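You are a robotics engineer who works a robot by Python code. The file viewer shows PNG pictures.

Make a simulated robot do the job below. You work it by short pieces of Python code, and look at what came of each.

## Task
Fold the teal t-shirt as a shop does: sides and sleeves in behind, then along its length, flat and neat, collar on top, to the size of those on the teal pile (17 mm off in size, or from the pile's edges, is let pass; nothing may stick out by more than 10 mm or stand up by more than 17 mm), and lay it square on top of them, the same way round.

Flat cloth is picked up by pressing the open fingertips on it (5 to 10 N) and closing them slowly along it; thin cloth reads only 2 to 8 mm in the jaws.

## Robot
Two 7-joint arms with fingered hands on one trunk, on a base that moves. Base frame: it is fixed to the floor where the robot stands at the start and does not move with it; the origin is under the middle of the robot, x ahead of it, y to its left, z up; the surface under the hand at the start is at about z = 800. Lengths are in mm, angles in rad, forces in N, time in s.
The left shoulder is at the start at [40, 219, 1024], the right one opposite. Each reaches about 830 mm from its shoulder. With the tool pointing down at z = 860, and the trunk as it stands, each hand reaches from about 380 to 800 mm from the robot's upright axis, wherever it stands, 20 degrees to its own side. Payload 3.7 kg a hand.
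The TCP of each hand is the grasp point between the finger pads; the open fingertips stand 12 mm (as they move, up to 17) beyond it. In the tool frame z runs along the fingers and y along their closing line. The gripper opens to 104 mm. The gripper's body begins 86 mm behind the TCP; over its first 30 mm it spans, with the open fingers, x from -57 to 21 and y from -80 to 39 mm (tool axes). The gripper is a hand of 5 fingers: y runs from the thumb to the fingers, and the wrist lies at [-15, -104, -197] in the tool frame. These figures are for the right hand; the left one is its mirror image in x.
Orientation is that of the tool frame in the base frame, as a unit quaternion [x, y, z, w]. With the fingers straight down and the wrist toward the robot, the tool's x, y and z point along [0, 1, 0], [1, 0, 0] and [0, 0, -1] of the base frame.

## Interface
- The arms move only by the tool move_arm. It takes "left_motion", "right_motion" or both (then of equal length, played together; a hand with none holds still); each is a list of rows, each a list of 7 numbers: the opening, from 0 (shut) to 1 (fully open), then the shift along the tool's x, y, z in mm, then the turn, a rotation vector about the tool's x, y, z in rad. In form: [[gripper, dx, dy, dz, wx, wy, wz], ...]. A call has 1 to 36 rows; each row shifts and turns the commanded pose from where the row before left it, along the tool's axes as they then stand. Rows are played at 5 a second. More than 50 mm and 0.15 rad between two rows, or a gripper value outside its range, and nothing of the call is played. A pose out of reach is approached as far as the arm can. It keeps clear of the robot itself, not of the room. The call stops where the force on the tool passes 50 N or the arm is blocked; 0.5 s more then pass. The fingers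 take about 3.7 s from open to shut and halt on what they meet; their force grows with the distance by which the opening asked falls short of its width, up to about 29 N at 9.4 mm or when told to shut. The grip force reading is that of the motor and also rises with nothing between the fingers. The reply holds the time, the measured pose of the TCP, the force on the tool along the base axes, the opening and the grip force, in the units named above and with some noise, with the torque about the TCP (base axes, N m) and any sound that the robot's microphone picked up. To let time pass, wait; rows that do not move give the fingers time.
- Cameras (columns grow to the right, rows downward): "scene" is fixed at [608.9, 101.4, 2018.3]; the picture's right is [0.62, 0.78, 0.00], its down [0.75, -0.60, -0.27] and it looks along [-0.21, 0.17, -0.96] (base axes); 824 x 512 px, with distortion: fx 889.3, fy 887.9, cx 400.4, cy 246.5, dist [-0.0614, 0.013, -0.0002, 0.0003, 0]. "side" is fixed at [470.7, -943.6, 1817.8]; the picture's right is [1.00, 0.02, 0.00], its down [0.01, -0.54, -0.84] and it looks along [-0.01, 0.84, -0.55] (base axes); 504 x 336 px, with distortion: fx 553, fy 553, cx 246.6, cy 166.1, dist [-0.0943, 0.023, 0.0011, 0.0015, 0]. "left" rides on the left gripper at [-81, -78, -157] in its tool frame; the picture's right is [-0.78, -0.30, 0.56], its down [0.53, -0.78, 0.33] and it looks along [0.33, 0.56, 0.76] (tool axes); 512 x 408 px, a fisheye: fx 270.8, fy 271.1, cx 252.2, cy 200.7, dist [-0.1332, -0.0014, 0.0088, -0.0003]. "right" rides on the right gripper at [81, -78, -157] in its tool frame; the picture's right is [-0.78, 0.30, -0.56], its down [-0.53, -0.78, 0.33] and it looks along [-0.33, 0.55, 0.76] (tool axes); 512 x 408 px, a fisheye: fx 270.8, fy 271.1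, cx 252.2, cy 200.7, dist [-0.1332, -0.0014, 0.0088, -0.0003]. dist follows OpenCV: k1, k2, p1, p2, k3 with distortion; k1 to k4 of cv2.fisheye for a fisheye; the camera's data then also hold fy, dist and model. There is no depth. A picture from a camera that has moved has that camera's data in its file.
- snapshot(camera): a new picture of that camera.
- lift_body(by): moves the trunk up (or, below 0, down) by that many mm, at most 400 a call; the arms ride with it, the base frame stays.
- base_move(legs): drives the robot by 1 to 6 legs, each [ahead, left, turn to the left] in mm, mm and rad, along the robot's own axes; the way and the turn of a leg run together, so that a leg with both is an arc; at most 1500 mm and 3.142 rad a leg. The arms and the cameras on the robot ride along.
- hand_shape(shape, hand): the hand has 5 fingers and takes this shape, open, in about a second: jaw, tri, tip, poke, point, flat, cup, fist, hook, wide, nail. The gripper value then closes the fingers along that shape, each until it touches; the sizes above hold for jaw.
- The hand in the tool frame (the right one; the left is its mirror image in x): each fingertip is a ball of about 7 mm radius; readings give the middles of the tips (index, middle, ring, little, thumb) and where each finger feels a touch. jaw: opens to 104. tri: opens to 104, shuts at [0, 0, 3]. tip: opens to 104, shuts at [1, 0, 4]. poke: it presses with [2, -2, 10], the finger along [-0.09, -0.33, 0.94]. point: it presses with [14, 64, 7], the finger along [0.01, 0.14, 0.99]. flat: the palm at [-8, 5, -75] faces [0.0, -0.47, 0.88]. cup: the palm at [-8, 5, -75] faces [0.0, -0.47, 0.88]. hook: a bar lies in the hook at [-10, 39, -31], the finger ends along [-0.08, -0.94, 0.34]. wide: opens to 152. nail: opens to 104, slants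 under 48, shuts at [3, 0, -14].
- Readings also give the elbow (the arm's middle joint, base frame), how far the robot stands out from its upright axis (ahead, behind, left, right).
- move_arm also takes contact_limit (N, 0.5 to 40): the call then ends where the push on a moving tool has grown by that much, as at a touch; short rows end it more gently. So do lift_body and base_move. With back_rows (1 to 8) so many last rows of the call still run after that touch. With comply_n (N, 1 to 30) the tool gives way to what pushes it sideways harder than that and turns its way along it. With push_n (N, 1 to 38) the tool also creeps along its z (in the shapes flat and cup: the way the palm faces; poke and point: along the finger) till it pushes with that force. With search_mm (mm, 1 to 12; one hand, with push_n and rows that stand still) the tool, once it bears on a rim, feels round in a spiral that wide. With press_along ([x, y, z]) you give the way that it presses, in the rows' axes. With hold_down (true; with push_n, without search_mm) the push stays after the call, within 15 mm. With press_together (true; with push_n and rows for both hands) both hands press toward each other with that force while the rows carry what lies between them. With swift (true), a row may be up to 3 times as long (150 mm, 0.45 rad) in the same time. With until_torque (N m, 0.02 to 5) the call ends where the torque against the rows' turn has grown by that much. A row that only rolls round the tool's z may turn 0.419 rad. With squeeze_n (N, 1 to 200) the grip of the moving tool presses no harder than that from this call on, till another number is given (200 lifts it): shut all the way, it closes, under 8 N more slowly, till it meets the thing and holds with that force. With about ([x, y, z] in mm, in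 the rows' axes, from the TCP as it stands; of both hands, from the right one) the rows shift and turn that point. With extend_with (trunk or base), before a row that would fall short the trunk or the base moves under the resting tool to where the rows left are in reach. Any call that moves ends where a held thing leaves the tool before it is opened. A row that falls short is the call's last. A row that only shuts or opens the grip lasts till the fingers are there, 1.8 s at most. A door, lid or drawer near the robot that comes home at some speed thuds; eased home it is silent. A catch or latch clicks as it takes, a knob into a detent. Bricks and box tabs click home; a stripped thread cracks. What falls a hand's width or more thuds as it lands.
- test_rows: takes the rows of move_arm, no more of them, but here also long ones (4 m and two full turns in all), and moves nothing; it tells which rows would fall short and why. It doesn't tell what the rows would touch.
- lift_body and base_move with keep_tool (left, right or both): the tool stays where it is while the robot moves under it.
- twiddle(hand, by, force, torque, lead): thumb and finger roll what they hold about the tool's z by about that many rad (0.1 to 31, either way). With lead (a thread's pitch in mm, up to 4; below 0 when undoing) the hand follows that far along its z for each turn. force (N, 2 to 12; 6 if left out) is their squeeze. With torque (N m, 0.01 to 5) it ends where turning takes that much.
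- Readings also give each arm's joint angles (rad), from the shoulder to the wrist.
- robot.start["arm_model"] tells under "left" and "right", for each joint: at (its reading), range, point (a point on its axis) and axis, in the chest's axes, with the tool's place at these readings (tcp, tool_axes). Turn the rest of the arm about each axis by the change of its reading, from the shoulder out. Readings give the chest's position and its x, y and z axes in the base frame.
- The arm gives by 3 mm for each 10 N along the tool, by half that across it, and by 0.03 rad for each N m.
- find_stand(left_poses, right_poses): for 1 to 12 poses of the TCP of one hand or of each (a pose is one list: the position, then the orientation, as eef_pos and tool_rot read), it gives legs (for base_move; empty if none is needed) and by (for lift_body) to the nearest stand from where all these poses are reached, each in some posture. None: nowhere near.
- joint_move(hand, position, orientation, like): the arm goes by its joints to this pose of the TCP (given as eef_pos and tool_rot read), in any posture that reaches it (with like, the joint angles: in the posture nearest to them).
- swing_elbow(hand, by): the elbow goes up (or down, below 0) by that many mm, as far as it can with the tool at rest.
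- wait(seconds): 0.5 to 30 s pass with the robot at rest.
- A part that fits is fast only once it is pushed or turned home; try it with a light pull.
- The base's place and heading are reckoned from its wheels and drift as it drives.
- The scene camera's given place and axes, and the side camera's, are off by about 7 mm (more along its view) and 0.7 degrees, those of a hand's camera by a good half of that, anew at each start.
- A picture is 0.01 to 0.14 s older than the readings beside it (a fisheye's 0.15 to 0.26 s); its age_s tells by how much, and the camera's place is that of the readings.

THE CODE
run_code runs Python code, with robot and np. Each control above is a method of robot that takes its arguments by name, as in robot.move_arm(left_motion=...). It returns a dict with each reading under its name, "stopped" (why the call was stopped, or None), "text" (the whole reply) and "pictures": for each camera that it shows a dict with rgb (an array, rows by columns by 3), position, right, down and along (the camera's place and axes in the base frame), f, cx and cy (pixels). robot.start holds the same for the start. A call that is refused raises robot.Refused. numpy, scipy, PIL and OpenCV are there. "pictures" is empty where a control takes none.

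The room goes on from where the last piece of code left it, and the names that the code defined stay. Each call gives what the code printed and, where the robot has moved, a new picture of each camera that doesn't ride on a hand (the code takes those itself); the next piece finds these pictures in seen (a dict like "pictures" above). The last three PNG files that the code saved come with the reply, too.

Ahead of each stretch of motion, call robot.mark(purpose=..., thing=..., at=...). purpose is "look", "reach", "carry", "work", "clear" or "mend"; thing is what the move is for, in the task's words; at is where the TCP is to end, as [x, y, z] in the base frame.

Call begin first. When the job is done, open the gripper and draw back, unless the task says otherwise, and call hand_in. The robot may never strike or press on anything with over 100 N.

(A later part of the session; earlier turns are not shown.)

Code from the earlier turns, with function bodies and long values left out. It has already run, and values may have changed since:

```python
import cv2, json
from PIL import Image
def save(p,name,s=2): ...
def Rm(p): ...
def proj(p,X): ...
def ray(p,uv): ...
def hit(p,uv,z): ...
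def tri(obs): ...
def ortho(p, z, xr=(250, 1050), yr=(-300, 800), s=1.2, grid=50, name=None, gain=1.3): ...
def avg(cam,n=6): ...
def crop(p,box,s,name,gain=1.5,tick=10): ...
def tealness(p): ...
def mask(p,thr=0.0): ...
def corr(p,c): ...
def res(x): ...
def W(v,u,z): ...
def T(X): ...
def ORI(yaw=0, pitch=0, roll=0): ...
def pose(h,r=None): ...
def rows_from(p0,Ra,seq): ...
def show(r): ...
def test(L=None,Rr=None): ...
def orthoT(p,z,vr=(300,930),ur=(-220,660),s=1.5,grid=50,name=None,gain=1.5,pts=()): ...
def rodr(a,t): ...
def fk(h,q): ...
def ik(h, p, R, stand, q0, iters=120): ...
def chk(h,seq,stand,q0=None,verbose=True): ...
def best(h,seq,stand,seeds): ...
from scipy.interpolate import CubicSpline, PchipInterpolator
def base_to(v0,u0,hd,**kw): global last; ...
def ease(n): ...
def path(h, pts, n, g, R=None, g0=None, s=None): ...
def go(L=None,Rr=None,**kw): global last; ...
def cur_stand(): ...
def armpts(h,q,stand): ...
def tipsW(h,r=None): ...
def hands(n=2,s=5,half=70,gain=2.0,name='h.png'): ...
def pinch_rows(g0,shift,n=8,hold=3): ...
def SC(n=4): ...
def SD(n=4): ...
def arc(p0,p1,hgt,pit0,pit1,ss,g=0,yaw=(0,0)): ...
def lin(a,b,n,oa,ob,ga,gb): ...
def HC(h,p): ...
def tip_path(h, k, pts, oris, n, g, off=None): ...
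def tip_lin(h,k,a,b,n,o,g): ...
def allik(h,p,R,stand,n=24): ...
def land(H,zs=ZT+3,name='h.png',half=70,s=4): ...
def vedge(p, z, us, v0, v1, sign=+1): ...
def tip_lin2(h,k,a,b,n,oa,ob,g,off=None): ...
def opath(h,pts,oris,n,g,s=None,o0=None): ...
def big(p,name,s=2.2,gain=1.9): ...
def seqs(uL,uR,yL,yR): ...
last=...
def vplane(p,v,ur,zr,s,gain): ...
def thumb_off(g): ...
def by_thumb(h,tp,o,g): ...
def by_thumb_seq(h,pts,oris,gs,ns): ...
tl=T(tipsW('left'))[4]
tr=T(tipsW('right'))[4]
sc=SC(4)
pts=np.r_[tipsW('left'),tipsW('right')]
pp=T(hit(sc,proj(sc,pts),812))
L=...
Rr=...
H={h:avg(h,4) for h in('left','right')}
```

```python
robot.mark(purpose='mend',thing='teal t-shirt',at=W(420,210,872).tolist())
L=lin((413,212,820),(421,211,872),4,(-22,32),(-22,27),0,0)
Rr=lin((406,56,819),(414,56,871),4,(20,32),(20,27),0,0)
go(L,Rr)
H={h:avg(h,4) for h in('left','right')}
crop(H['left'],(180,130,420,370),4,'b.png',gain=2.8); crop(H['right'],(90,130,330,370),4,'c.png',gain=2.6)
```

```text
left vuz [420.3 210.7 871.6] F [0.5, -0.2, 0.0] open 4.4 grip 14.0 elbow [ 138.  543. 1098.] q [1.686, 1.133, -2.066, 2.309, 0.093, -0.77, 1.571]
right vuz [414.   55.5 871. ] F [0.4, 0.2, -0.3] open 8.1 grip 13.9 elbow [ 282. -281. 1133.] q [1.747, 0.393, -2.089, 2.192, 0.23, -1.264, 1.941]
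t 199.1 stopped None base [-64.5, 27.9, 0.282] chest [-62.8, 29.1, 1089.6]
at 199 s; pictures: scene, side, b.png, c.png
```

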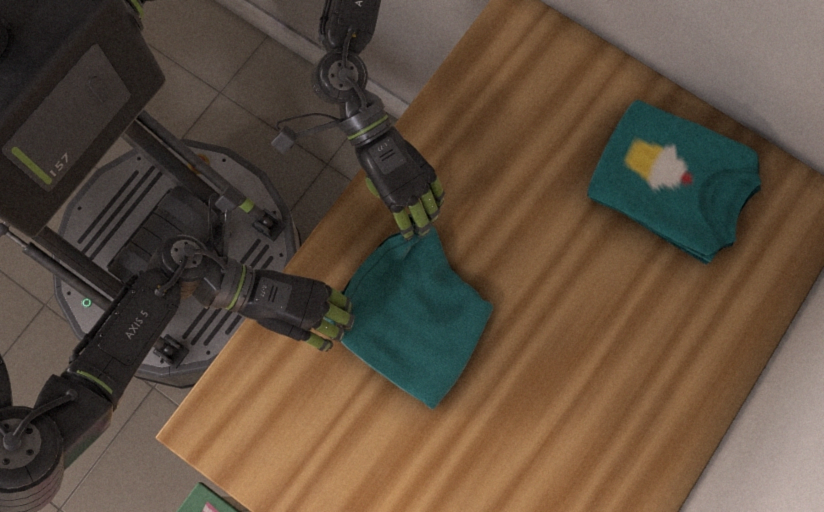

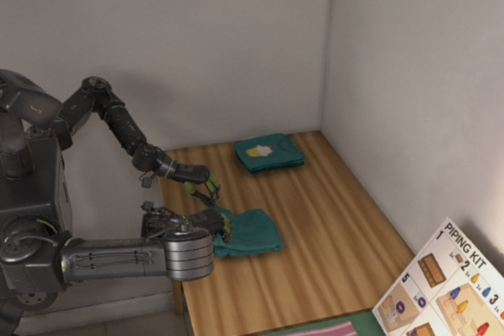

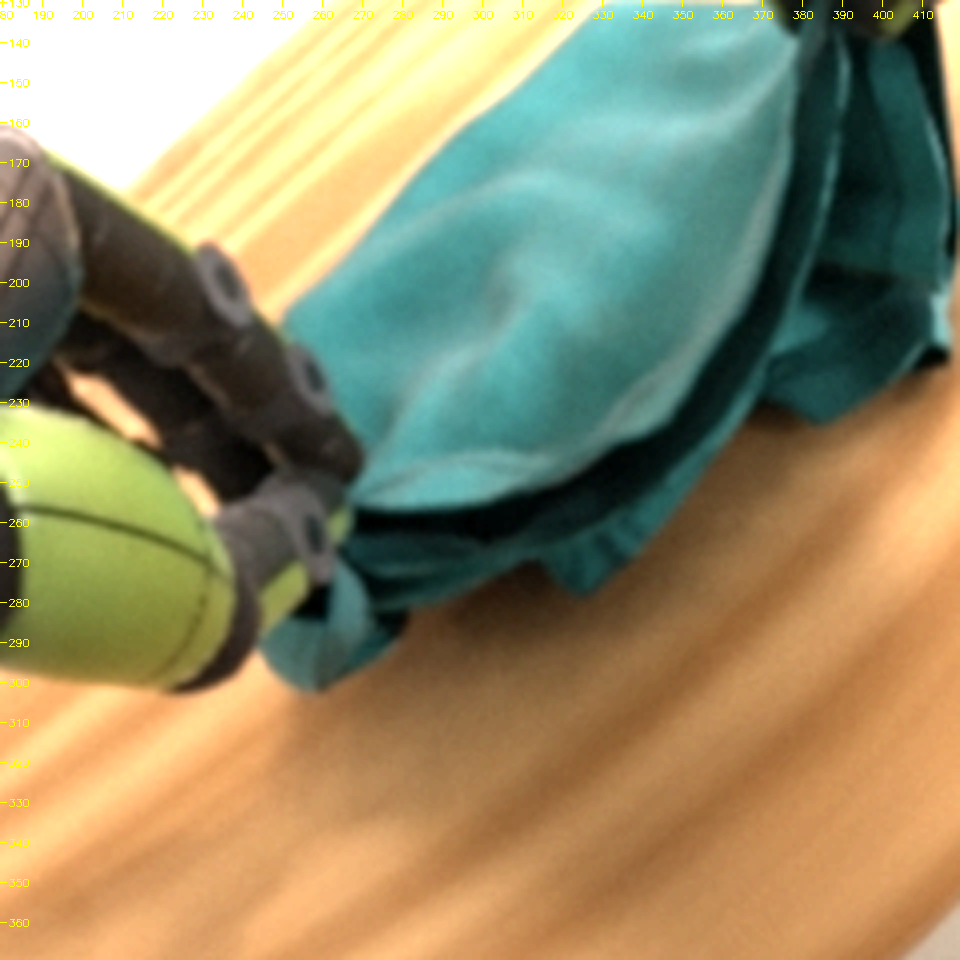

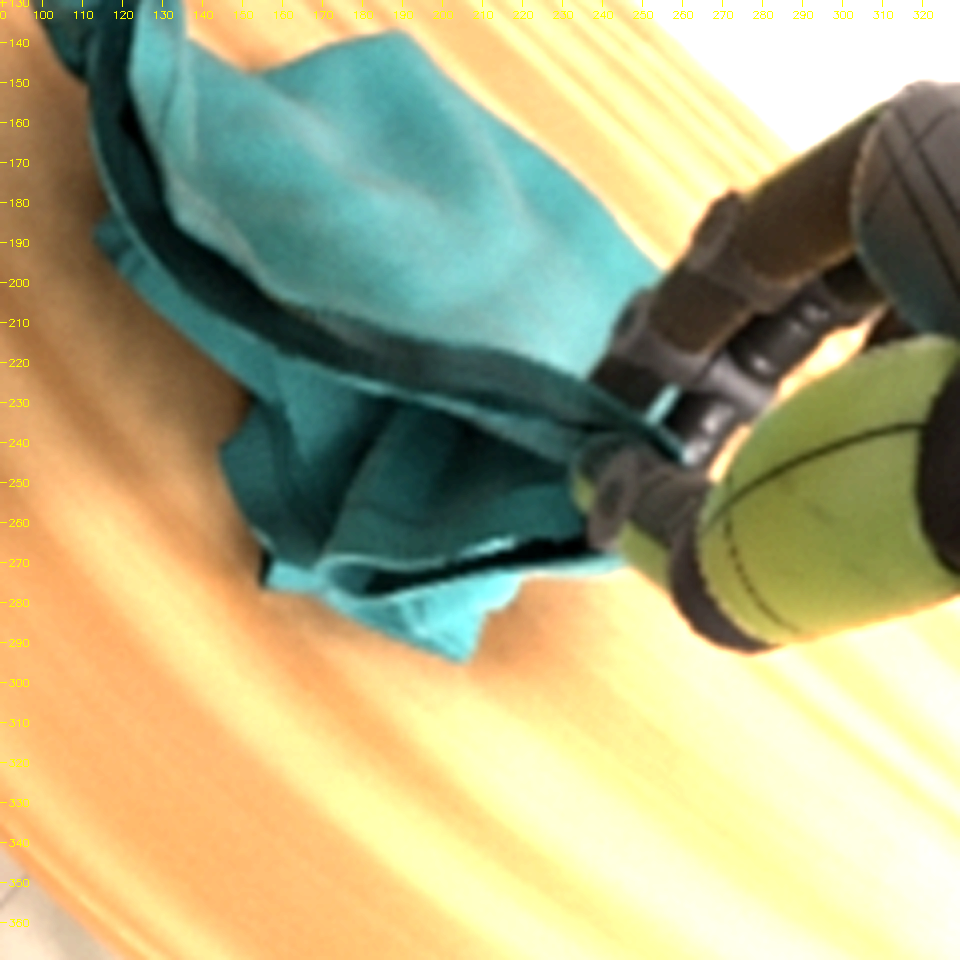

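```python
robot.mark(purpose='mend',thing='teal t-shirt',at=W(772,205,822).tolist())
L=opath('left',[(445,207,905),(482,200,928)],[(-22,19),(-22,8)],6,0,o0=(-22,27))
Rr=opath('right',[(443,48,905),(482,38,928)],[(20,19),(20,8)],6,0,o0=(20,27))
go(L,Rr)
base_to(135,68,0); show(last); print(cur_stand())
H={h:avg(h,3) for h in('left','right')}
big(H['left'],'b.png',gain=2.2); big(H['right'],'c.png',gain=2.0)
sc=SC(4); orthoT(sc,805,vr=(340,820),ur=(-60,320),s=2.4,grid=50,gain=1.7,name='a.png');
```

```text
left vuz [482.6 199.4 928.6] F [0.5, 0.3, -0.1] open 4.4 grip 13.7 elbow [ 191.  485. 1191.] q [2.079, 0.824, -2.154, 1.939, 1.164, -0.7, 0.983]
right vuz [482.2  38.7 928.5] F [0.1, 0.1, -0.1] open 5.9 grip 13.7 elbow [ 260. -276. 1214.] q [2.03, 0.379, -2.07, 1.815, 1.089, -0.831, 1.382]
t 201.2 stopped None base [-64.5, 27.9, 0.282] chest [-62.4, 29.0, 1089.0]
left vuz [666.5 224.6 928.2] F [-0.6, -0.4, -0.1] open 4.4 grip 13.8 elbow [ 373.  508. 1191.] q [2.079, 0.826, -2.154, 1.939, 1.162, -0.7, 0.983]
right vuz [666.8  63.6 927.9] F [0.3, 0.0, -0.2] open 5.9 grip 14.5 elbow [ 446. -253. 1214.] q [2.028, 0.379, -2.07, 1.817, 1.086, -0.831, 1.386]
t 203.5 stopped None base [109.1, 106.3, 0.285] chest [108.7, 102.3, 1088.9]
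(np.float64(133.1374084051177), np.float64(67.49378107032452), np.float64(-0.05070283877153829), 1088.9)
at 204 s; pictures: scene, side, b.png, c.png, a.png
```

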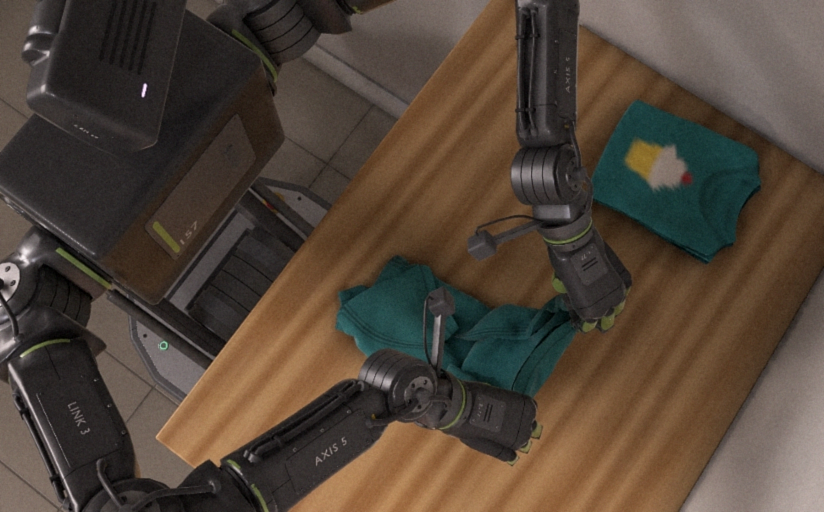

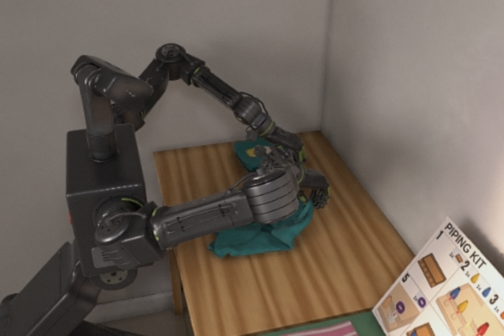

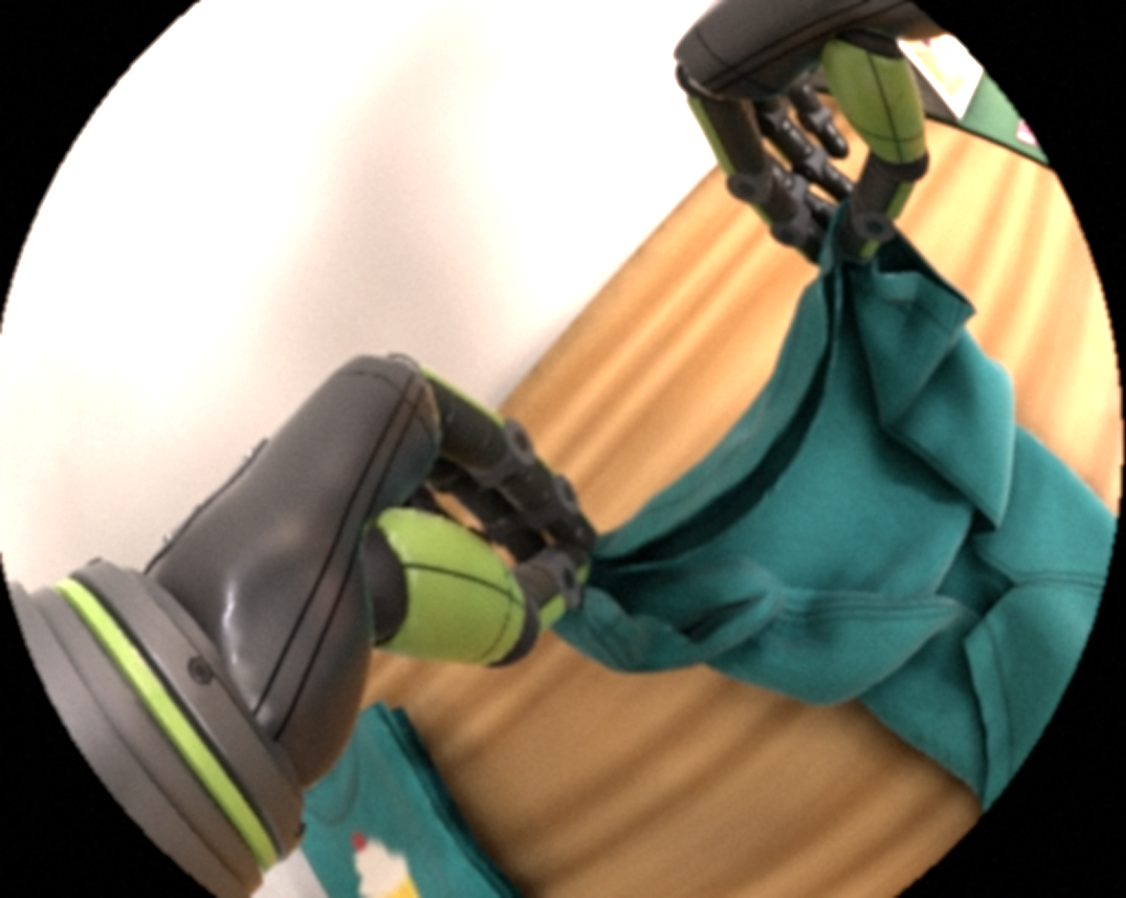

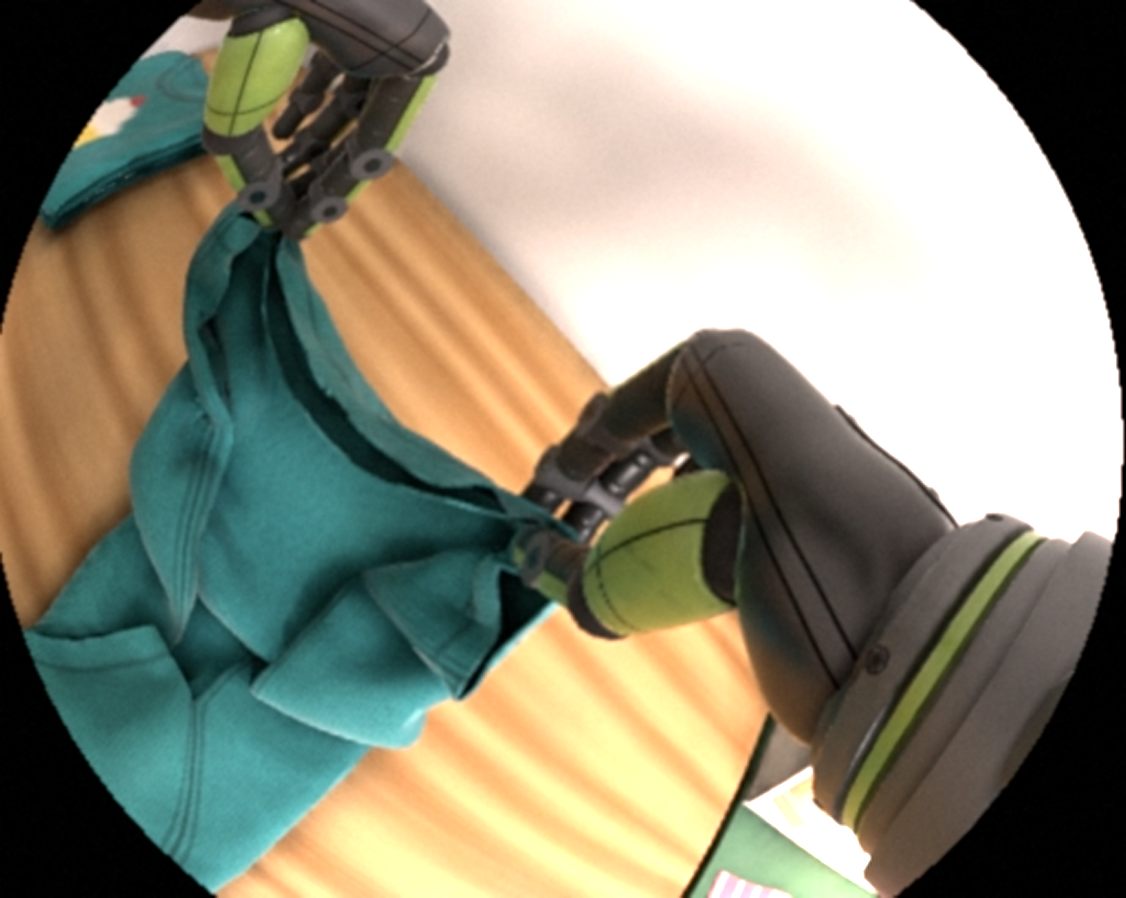

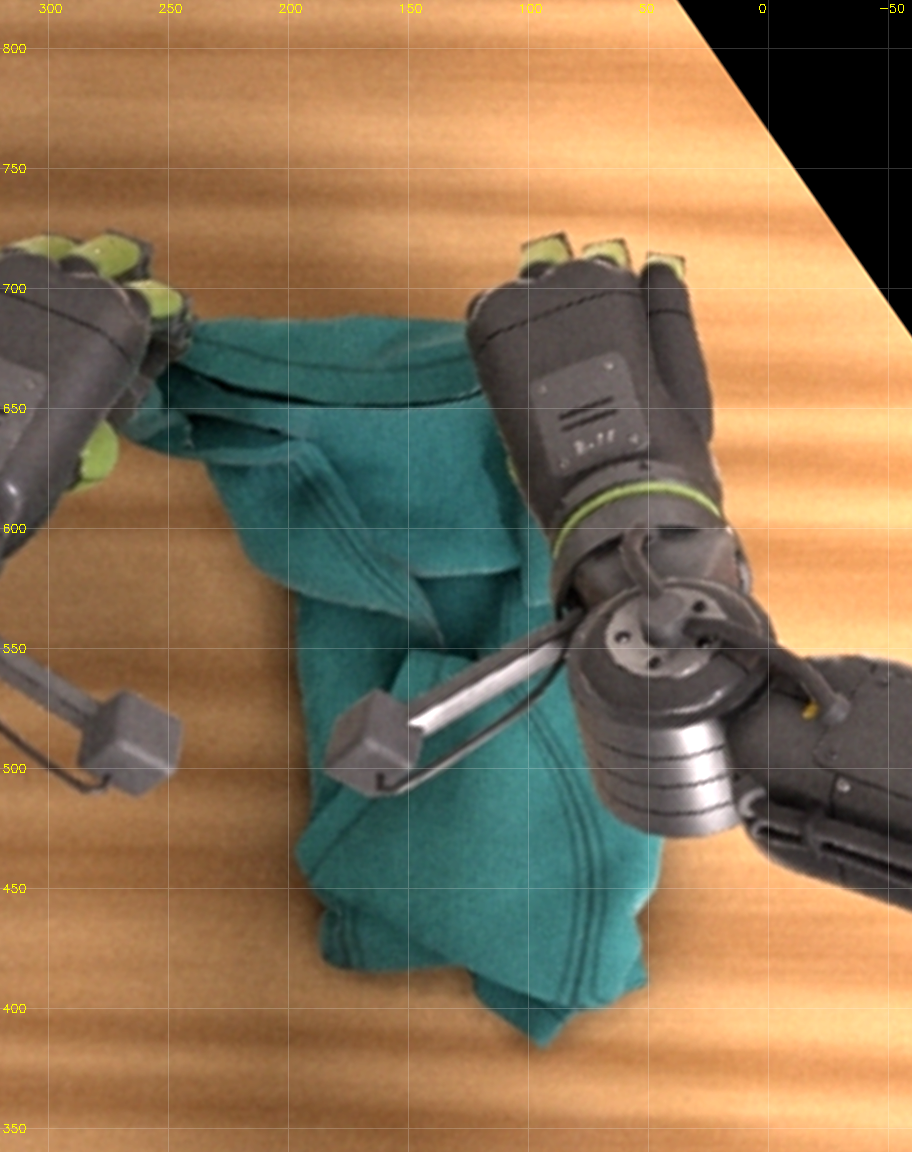

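```python
L=opath('left',[(735,212,895),(772,203,850),(782,200,824)],[(-22,-2),(-22,-11),(-22,-16)],10,0,o0=(-22,8))
Rr=opath('right',[(735,51,895),(772,42,850),(782,39,824)],[(20,-2),(20,-11),(20,-16)],10,0,o0=(20,8))
test(L,Rr); go(L,Rr)
H={h:avg(h,3) for h in('left','right')}
big(H['left'],'b.png',gain=2.2); big(H['right'],'c.png',gain=2.0)
sc=SC(4); orthoT(sc,805,vr=(360,840),ur=(-60,320),s=2.4,grid=50,gain=1.7,name='a.png');
```

```text
every row is in reach
left fingertips at the last pose, as now bent (base frame): [[700.0, 406.0, 818.0], [702.0, 423.0, 818.0], [700.0, 439.0, 822.0], [707.0, 455.0, 834.0], [694.0, 413.0, 824.0]]
right fingertips at the last pose, as now bent (base frame): [[743.0, 269.0, 817.0], [753.0, 254.0, 818.0], [760.0, 238.0, 822.0], [773.0, 229.0, 833.0], [736.0, 258.0, 823.0]]
left vuz [782.2 200.1 823.3] F [-0.2, -0.2, 0.6] open 3.5 grip 14.4 elbow [ 481.  350. 1108.] q [1.656, 0.257, -2.009, 0.819, 1.871, -0.965, 0.131]
right vuz [781.5  39.  823.5] F [-0.1, 0.4, -0.1] open 5.9 grip 14.0 elbow [ 489. -135. 1092.] q [1.6, 0.007, -1.93, 0.623, 1.785, -1.031, 0.271]
t 206.3 stopped None base [109.1, 106.3, 0.285] chest [110.1, 102.5, 1088.9]
at 206 s; pictures: scene, side, b.png, c.png, a.png
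```

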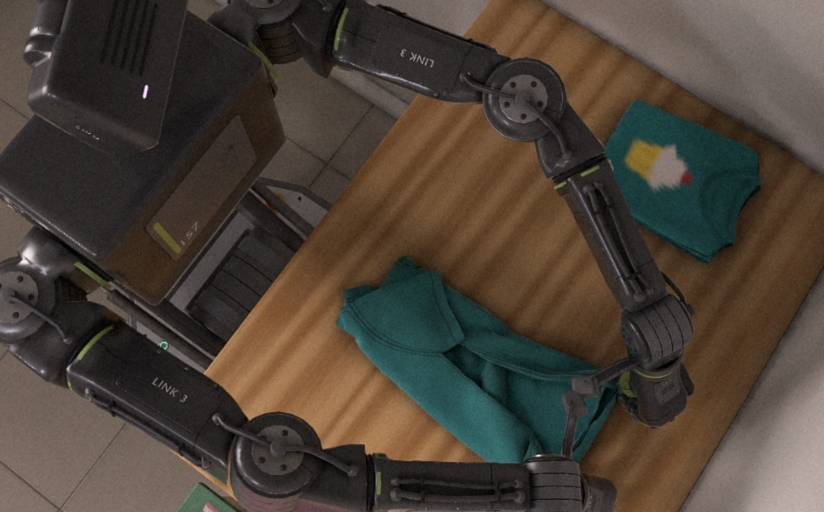

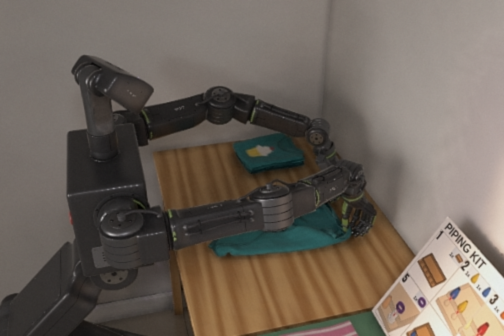

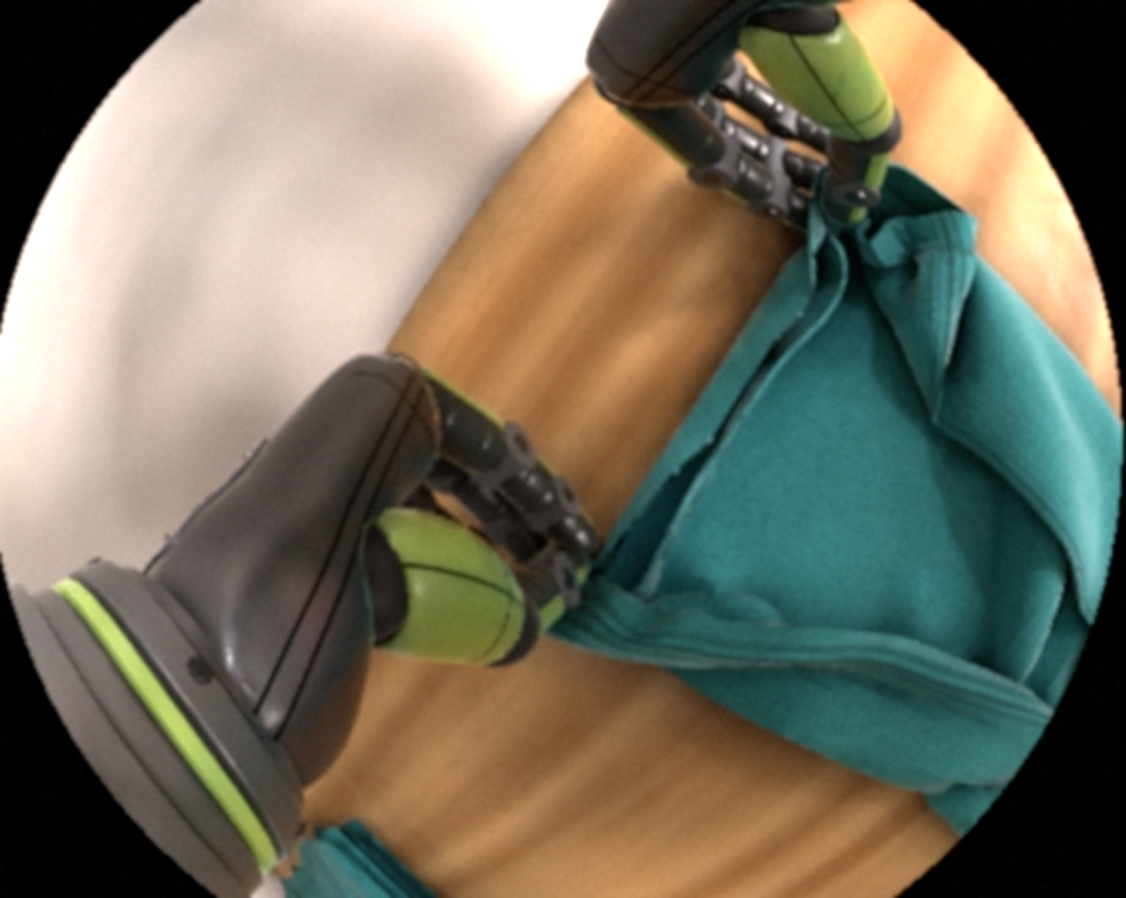

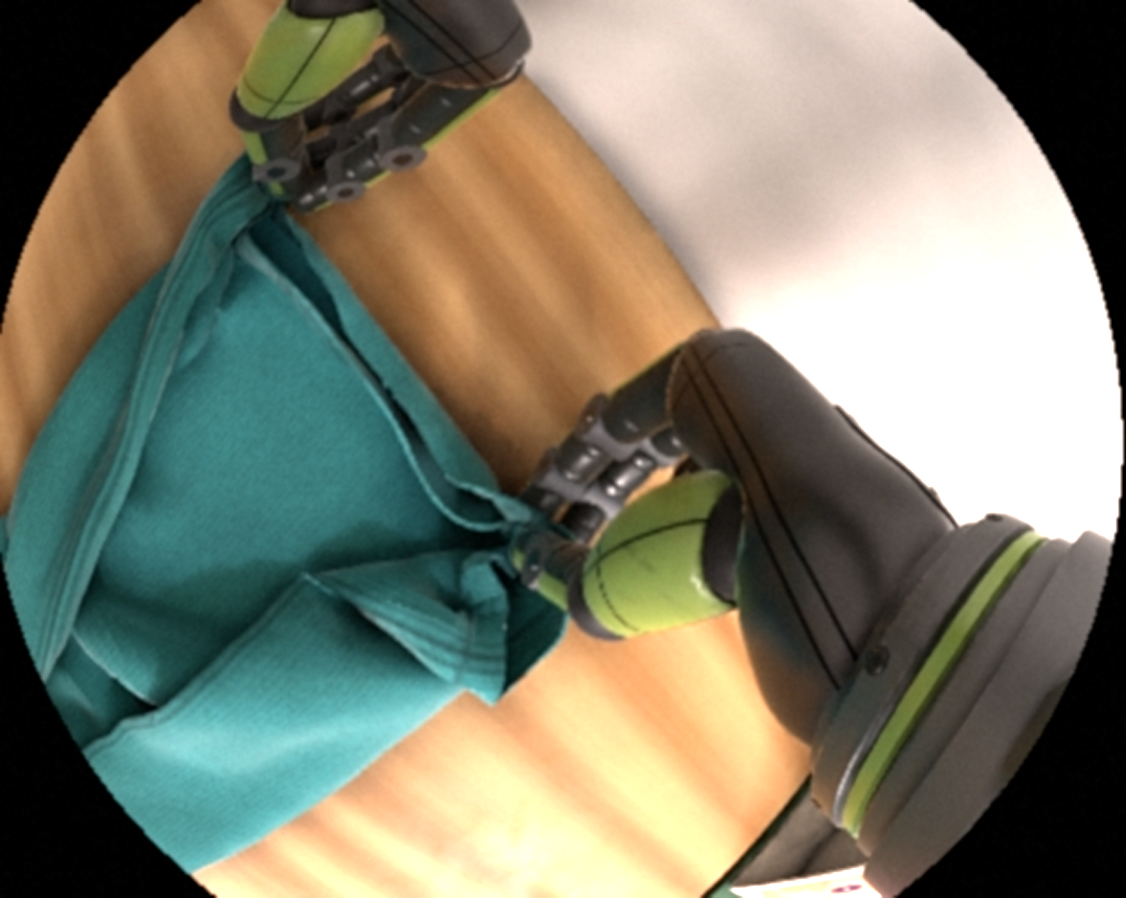

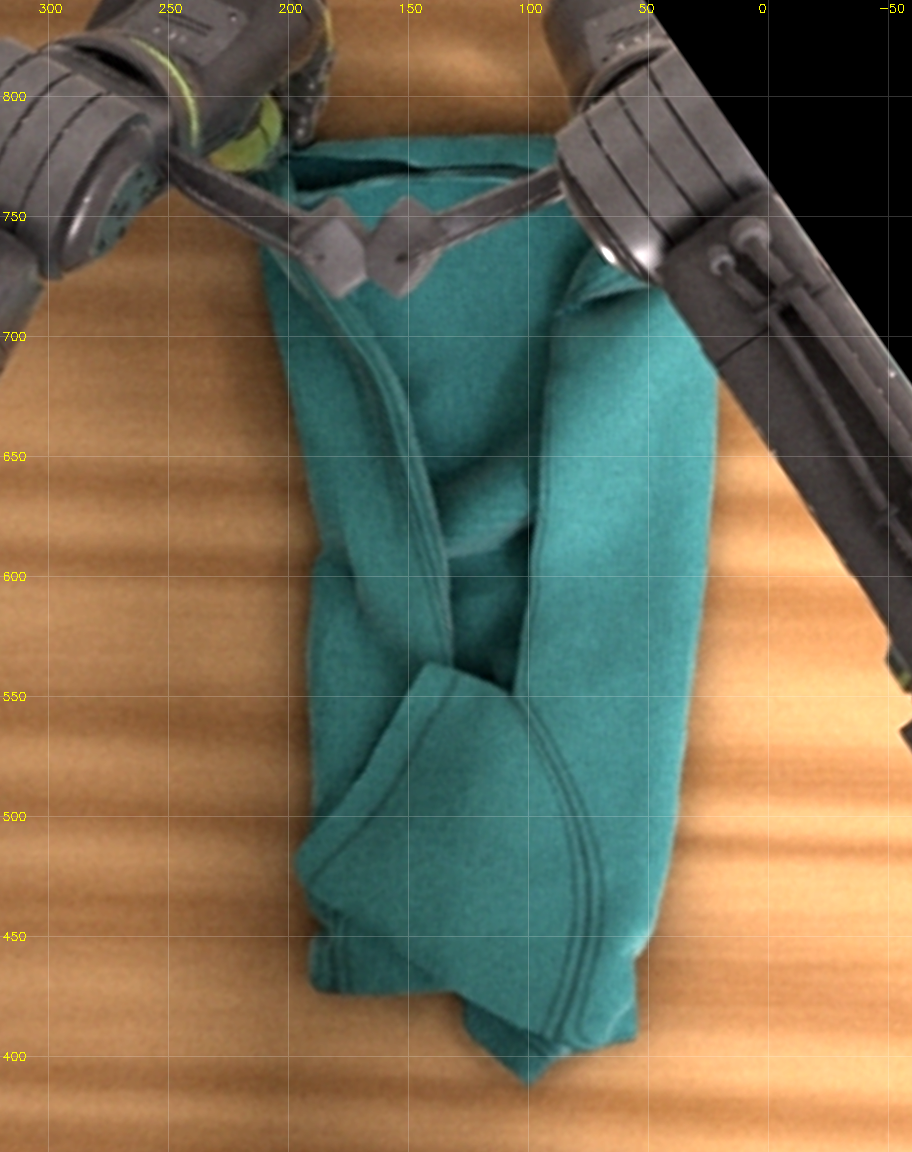

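```python
robot.mark(purpose='mend',thing='teal t-shirt',at=W(750,275,900).tolist())
L=lin((782,200,823.5),(785,201,824),4,(-22,-16),(-22,-16),0.04,0.3)+lin((785,201,824),(792,203,852),2,(-22,-16),(-24,-13),.3,.3)
Rr=lin((782,39,823.5),(785,38,824),4,(20,-16),(20,-16),0.05,0.3)+lin((785,38,824),(792,36,852),2,(20,-16),(22,-13),.3,.3)
def cont(P,O,n,g0,g1):
    P=np.array(P,float);O=np.array(O,float); d=np.r_[0,np.cumsum(np.linalg.norm(np.diff(P,axis=0),axis=1))]; d/=d[-1]
    f=PchipInterpolator(d,P); fo=PchipInterpolator(d,O); t=np.arange(1,n+1)/n; ss=0.5*np.sin(t*np.pi/2)+0.5*t
    return [(W(*f(s)),ORI(*fo(s)),g0+(g1-g0)*s) for s in ss]
L+=cont([(792,203,852),(785,225,885),(745,275,900)],[(-24,-13),(-36,-6),(-60,5)],8,.3,.3)
Rr+=cont([(792,36,852),(780,10,885),(725,-45,900)],[(22,-13),(35,-6),(60,5)],8,.3,.3)
test(L,Rr); go(L,Rr)
H={h:avg(h,4) for h in('left','right')}
big(H['left'],'b.png',gain=2.2); big(H['right'],'c.png',gain=2.0)
sc=SC(6); orthoT(sc,805,vr=(360,840),ur=(-40,300),s=2.6,grid=50,gain=1.7,name='a.png');
```

```text
every row is in reach
left fingertips at the last pose, as now bent (base frame): [[638.0, 465.0, 897.0], [649.0, 477.0, 898.0], [658.0, 491.0, 901.0], [670.0, 502.0, 913.0], [637.0, 474.0, 900.0]]
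right fingertips at the last pose, as now bent (base frame): [[705.0, 174.0, 897.0], [721.0, 168.0, 898.0], [737.0, 160.0, 900.0], [752.0, 157.0, 913.0], [706.0, 158.0, 899.0]]
left vuz [744.5 274.3 900.8] F [0.4, -0.5, 0.3] open 31.0 grip 0.0 elbow [ 417.  485. 1098.] q [1.613, 0.74, -1.644, 1.157, 2.112, -0.97, -0.799]
right vuz [725.8 -45.4 900.3] F [0.3, 0.0, -0.2] open 29.9 grip 0.1 elbow [ 436. -329. 1095.] q [1.595, 0.653, -1.613, 1.337, 1.913, -0.869, -0.483]
t 210.4 stopped None base [109.1, 106.3, 0.285] chest [109.5, 101.9, 1088.9]
at 210 s; pictures: scene, side, b.png, c.png, a.png
```

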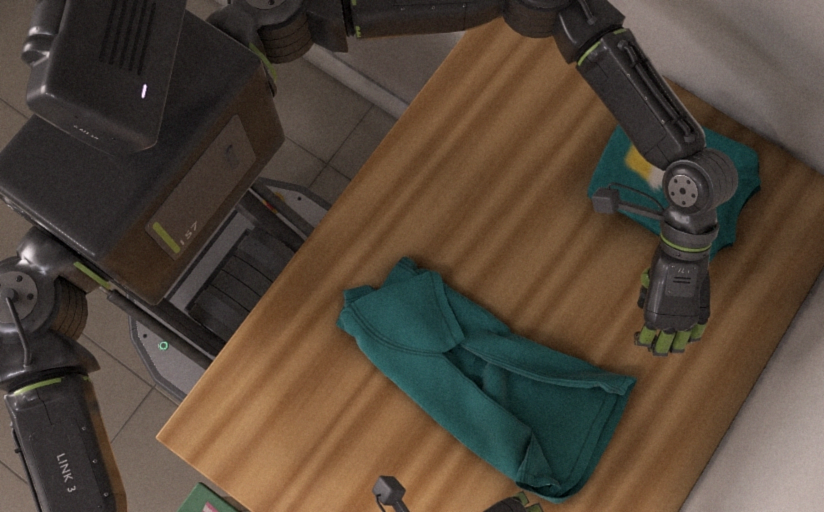

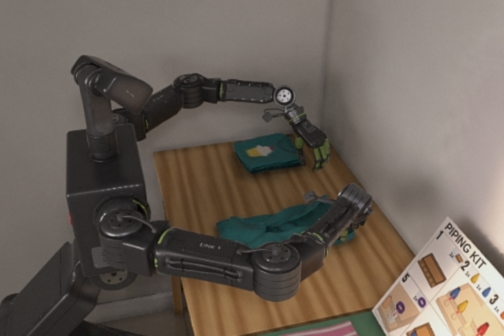

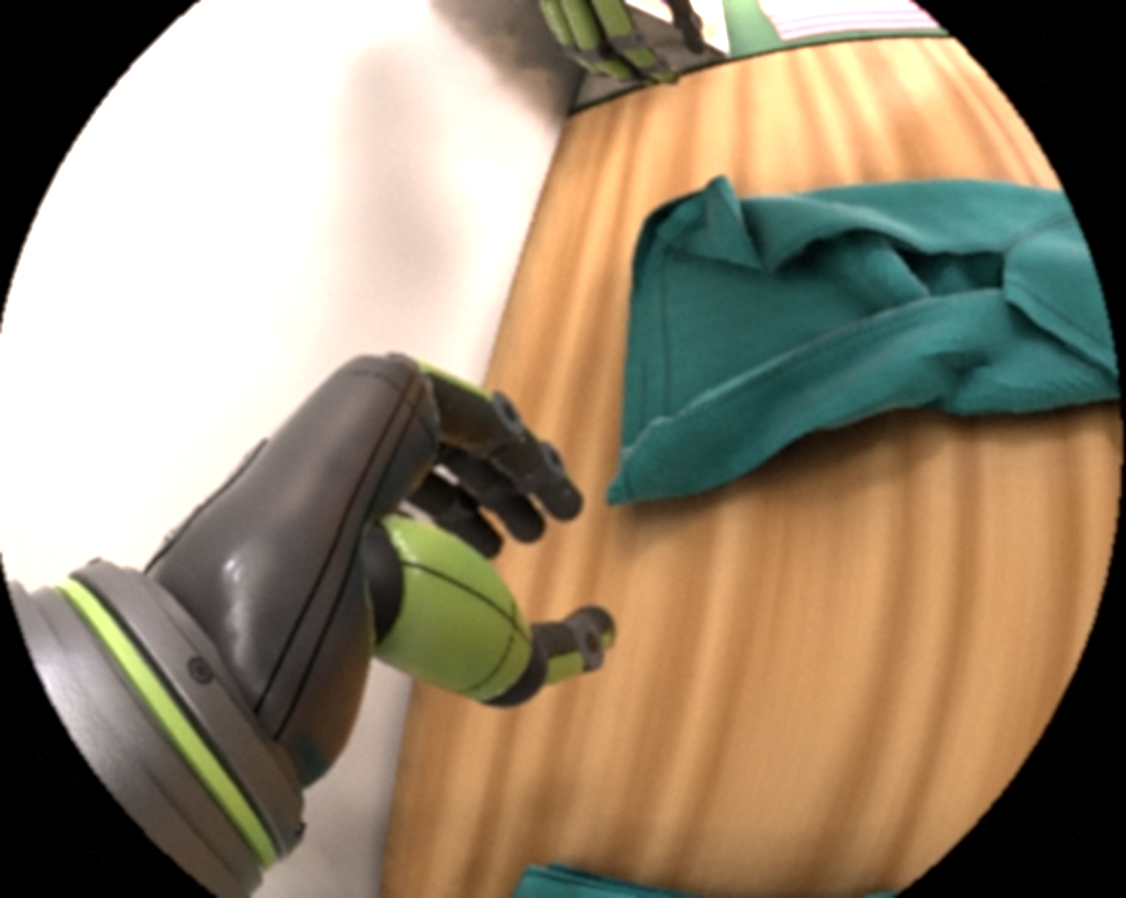

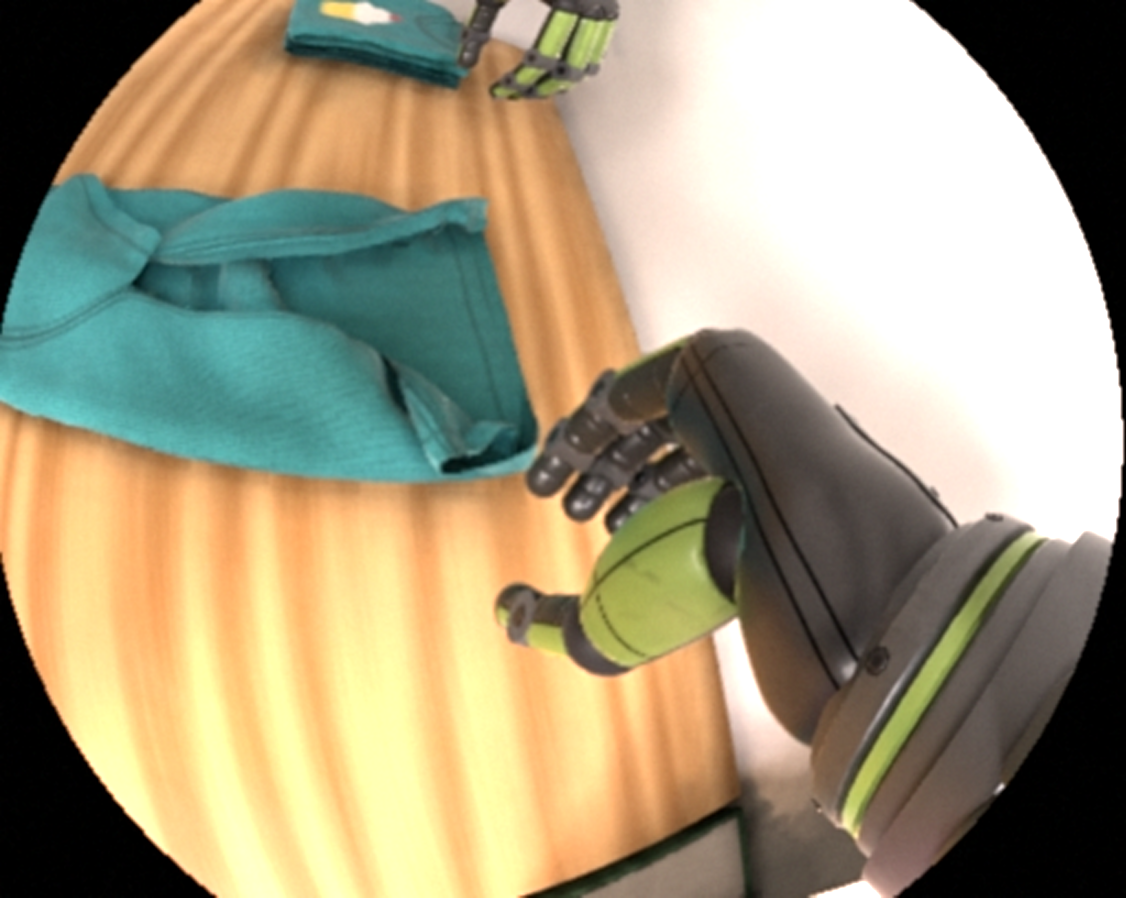

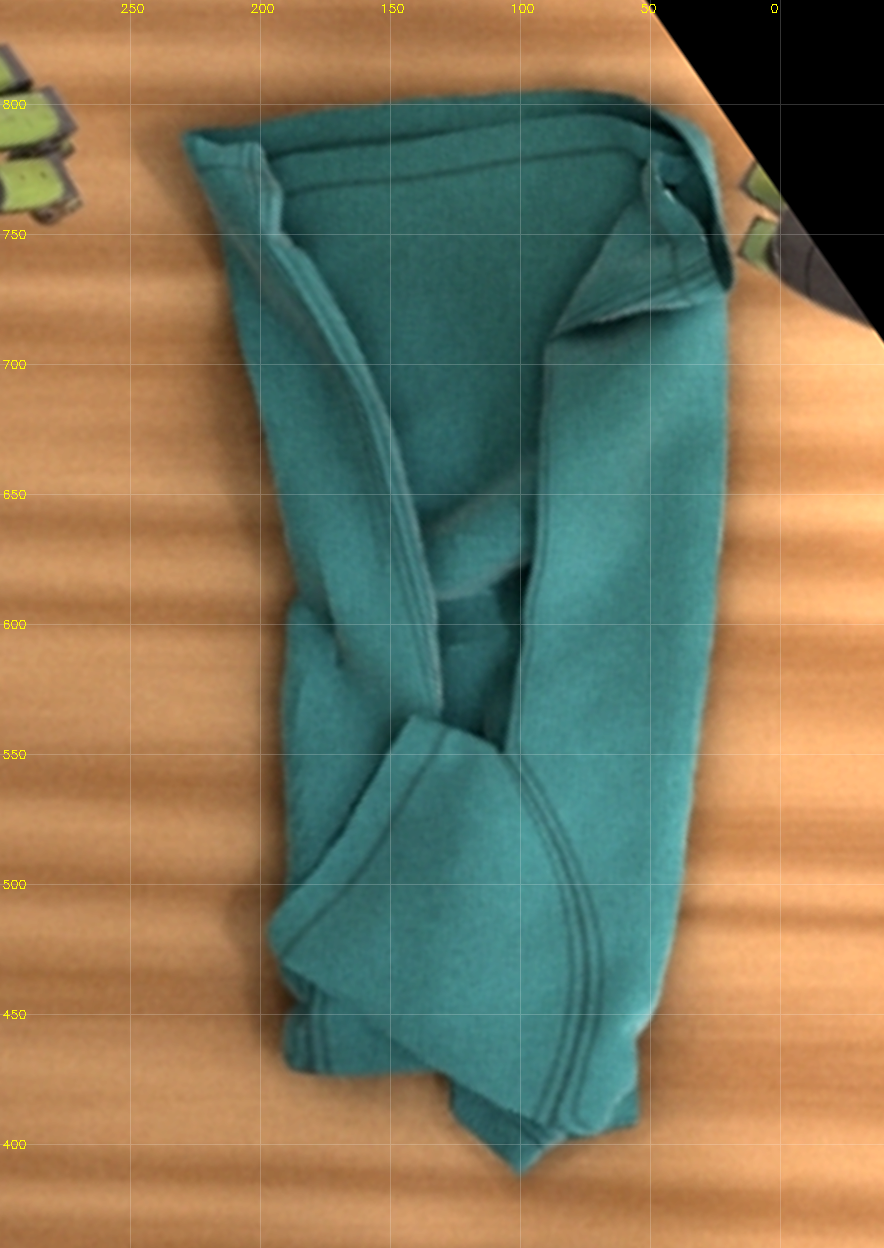

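```python
robot.mark(purpose='mend',thing='teal t-shirt',at=W(425,225,865).tolist())
base_to(-40,38,0); show(last); st=cur_stand()
L=opath('left',[(490,240,895),(425,225,865)],[(-56,15),(-52,24)],7,0.15,o0=(-60,5))
Rr=opath('right',[(470,-30,895),(405,15,865)],[(58,15),(55,24)],7,0.15,o0=(60,5))
chk('left',L[2::2],st); chk('right',Rr[2::2],st); test(L,Rr)
```

```text
left vuz [566.6 244.  900.5] F [0.5, -0.2, 0.1] open 31.0 grip 0.1 elbow [ 237.  454. 1097.] q [1.607, 0.738, -1.639, 1.15, 2.121, -0.972, -0.803]
right vuz [548.4 -75.8 900.5] F [0.1, -0.3, -0.6] open 29.9 grip 0.0 elbow [ 260. -361. 1096.] q [1.597, 0.653, -1.616, 1.339, 1.909, -0.867, -0.48]
t 212.5 stopped None base [-57.4, 18.3, 0.289] chest [-51.9, 19.8, 1089.0]
left [507. 241. 897.] err 0.0 0.0 elb [ 181.  508. 1089.] q [ 1.57  1.   -1.65  1.56  2.08 -0.74 -0.68]
left [451. 233. 881.] err 0.0 0.0 elb [ 126.  540. 1079.] q [ 1.5   1.2  -1.68  1.87  2.   -0.47 -0.6 ]
left [425. 225. 865.] err 0.0 0.0 elb [ 105.  548. 1074.] q [ 1.45  1.27 -1.72  1.99  1.93 -0.32 -0.57]
right [488. -41. 897.] err 0.1 0.0 elb [ 236. -395. 1095.] q [ 1.61  0.78 -1.7   1.71  1.7  -0.61 -0.15]
right [431.  -4. 881.] err 0.0 0.0 elb [ 223. -410. 1081.] q [ 1.55  0.84 -1.75  2.01  1.08 -0.44  0.47]
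right [405.  15. 865.] err 0.0 0.0 elb [ 217. -411. 1040.] q [ 1.36  0.85 -1.63  2.11  0.71 -0.5   0.73]
every row is in reach
left fingertips at the last pose, as now bent (base frame): [[358.0, 319.0, 870.0], [368.0, 333.0, 870.0], [377.0, 347.0, 874.0], [383.0, 361.0, 886.0], [328.0, 348.0, 853.0]]
right fingertips at the last pose, as now bent (base frame): [[386.0, 152.0, 870.0], [402.0, 147.0, 871.0], [417.0, 140.0, 874.0], [429.0, 133.0, 886.0], [378.0, 109.0, 852.0]]
at 212 s; pictures: scene, side
```

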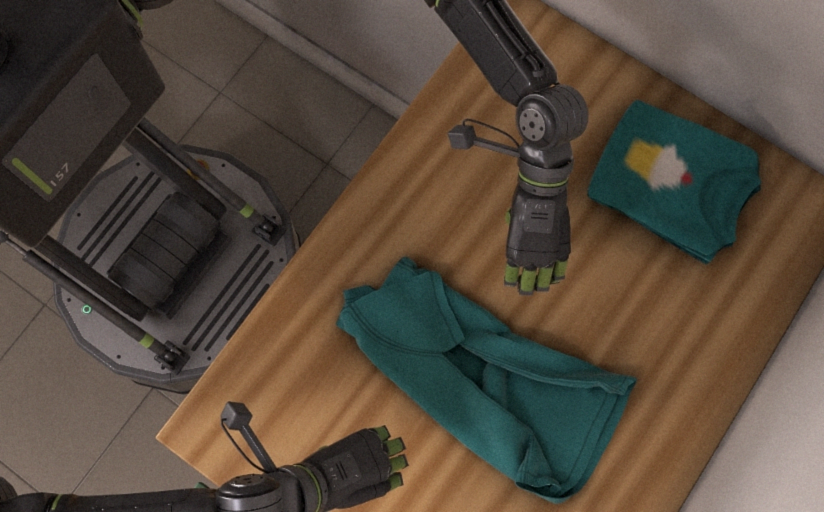

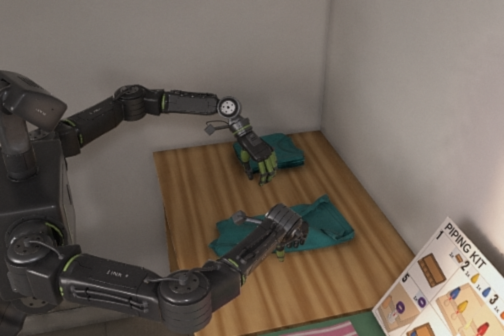

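```python
H0={h:avg(h,5) for h in('left','right')}
L=opath('left',[(490,245,885),(422,232,845)],[(-56,16),(-52,28)],8,0.15,o0=(-60,5))
Rr=opath('right',[(470,-30,885),(400,12,848)],[(58,16),(55,28)],8,0.15,o0=(60,5))
go(L,Rr)
H={h:avg(h,10) for h in('left','right')}
def gcrop(p,box,s,name,gain=2.2,gam=0.75):
    x0,y0,x1,y1=box; im=cv2.resize(np.asarray(p['rgb']).astype(np.float32)[y0:y1,x0:x1],None,fx=s,fy=s,interpolation=cv2.INTER_CUBIC)
    im=np.clip(255*(np.clip(im,0,None)*gain/255)**gam,0,255).astype(np.uint8)
    for u in range(int(np.ceil(x0/10)*10),x1,10): c=int((u-x0+.5)*s); cv2.line(im,(c,0),(c,6),(255,0,0),1); cv2.putText(im,str(u),(c-10,18),0,0.35,(255,0,0),1)
    for v in range(int(np.ceil(y0/10)*10),y1,10): r=int((v-y0+.5)*s); cv2.line(im,(0,r),(6,r),(255,0,0),1); cv2.putText(im,str(v),(8,r+4),0,0.35,(255,0,0),1)
    Image.fromarray(im).save(name)
gcrop(H0['left'],(290,120,490,300),5,'a.png'); gcrop(H['left'],(200,120,400,300),5,'b.png'); gcrop(H['right'],(120,120,320,300),5,'c.png')
```

```text
left vuz [421.6 232.3 844.8] F [0.2, -0.1, 0.0] open 16.5 grip 0.1 elbow [  91.  553. 1054.] q [1.248, 1.288, -1.593, 1.967, 2.164, -0.257, -0.881]
right vuz [400.1  12.3 848.1] F [0.5, 0.4, -0.1] open 17.6 grip 0.1 elbow [ 194. -419. 1003.] q [1.155, 0.892, -1.497, 2.124, 0.593, -0.45, 0.696]
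t 214.6 stopped None base [-57.3, 18.3, 0.289] chest [-53.2, 19.5, 1088.1]
at 215 s; pictures: scene, side, a.png, b.png, c.png
```

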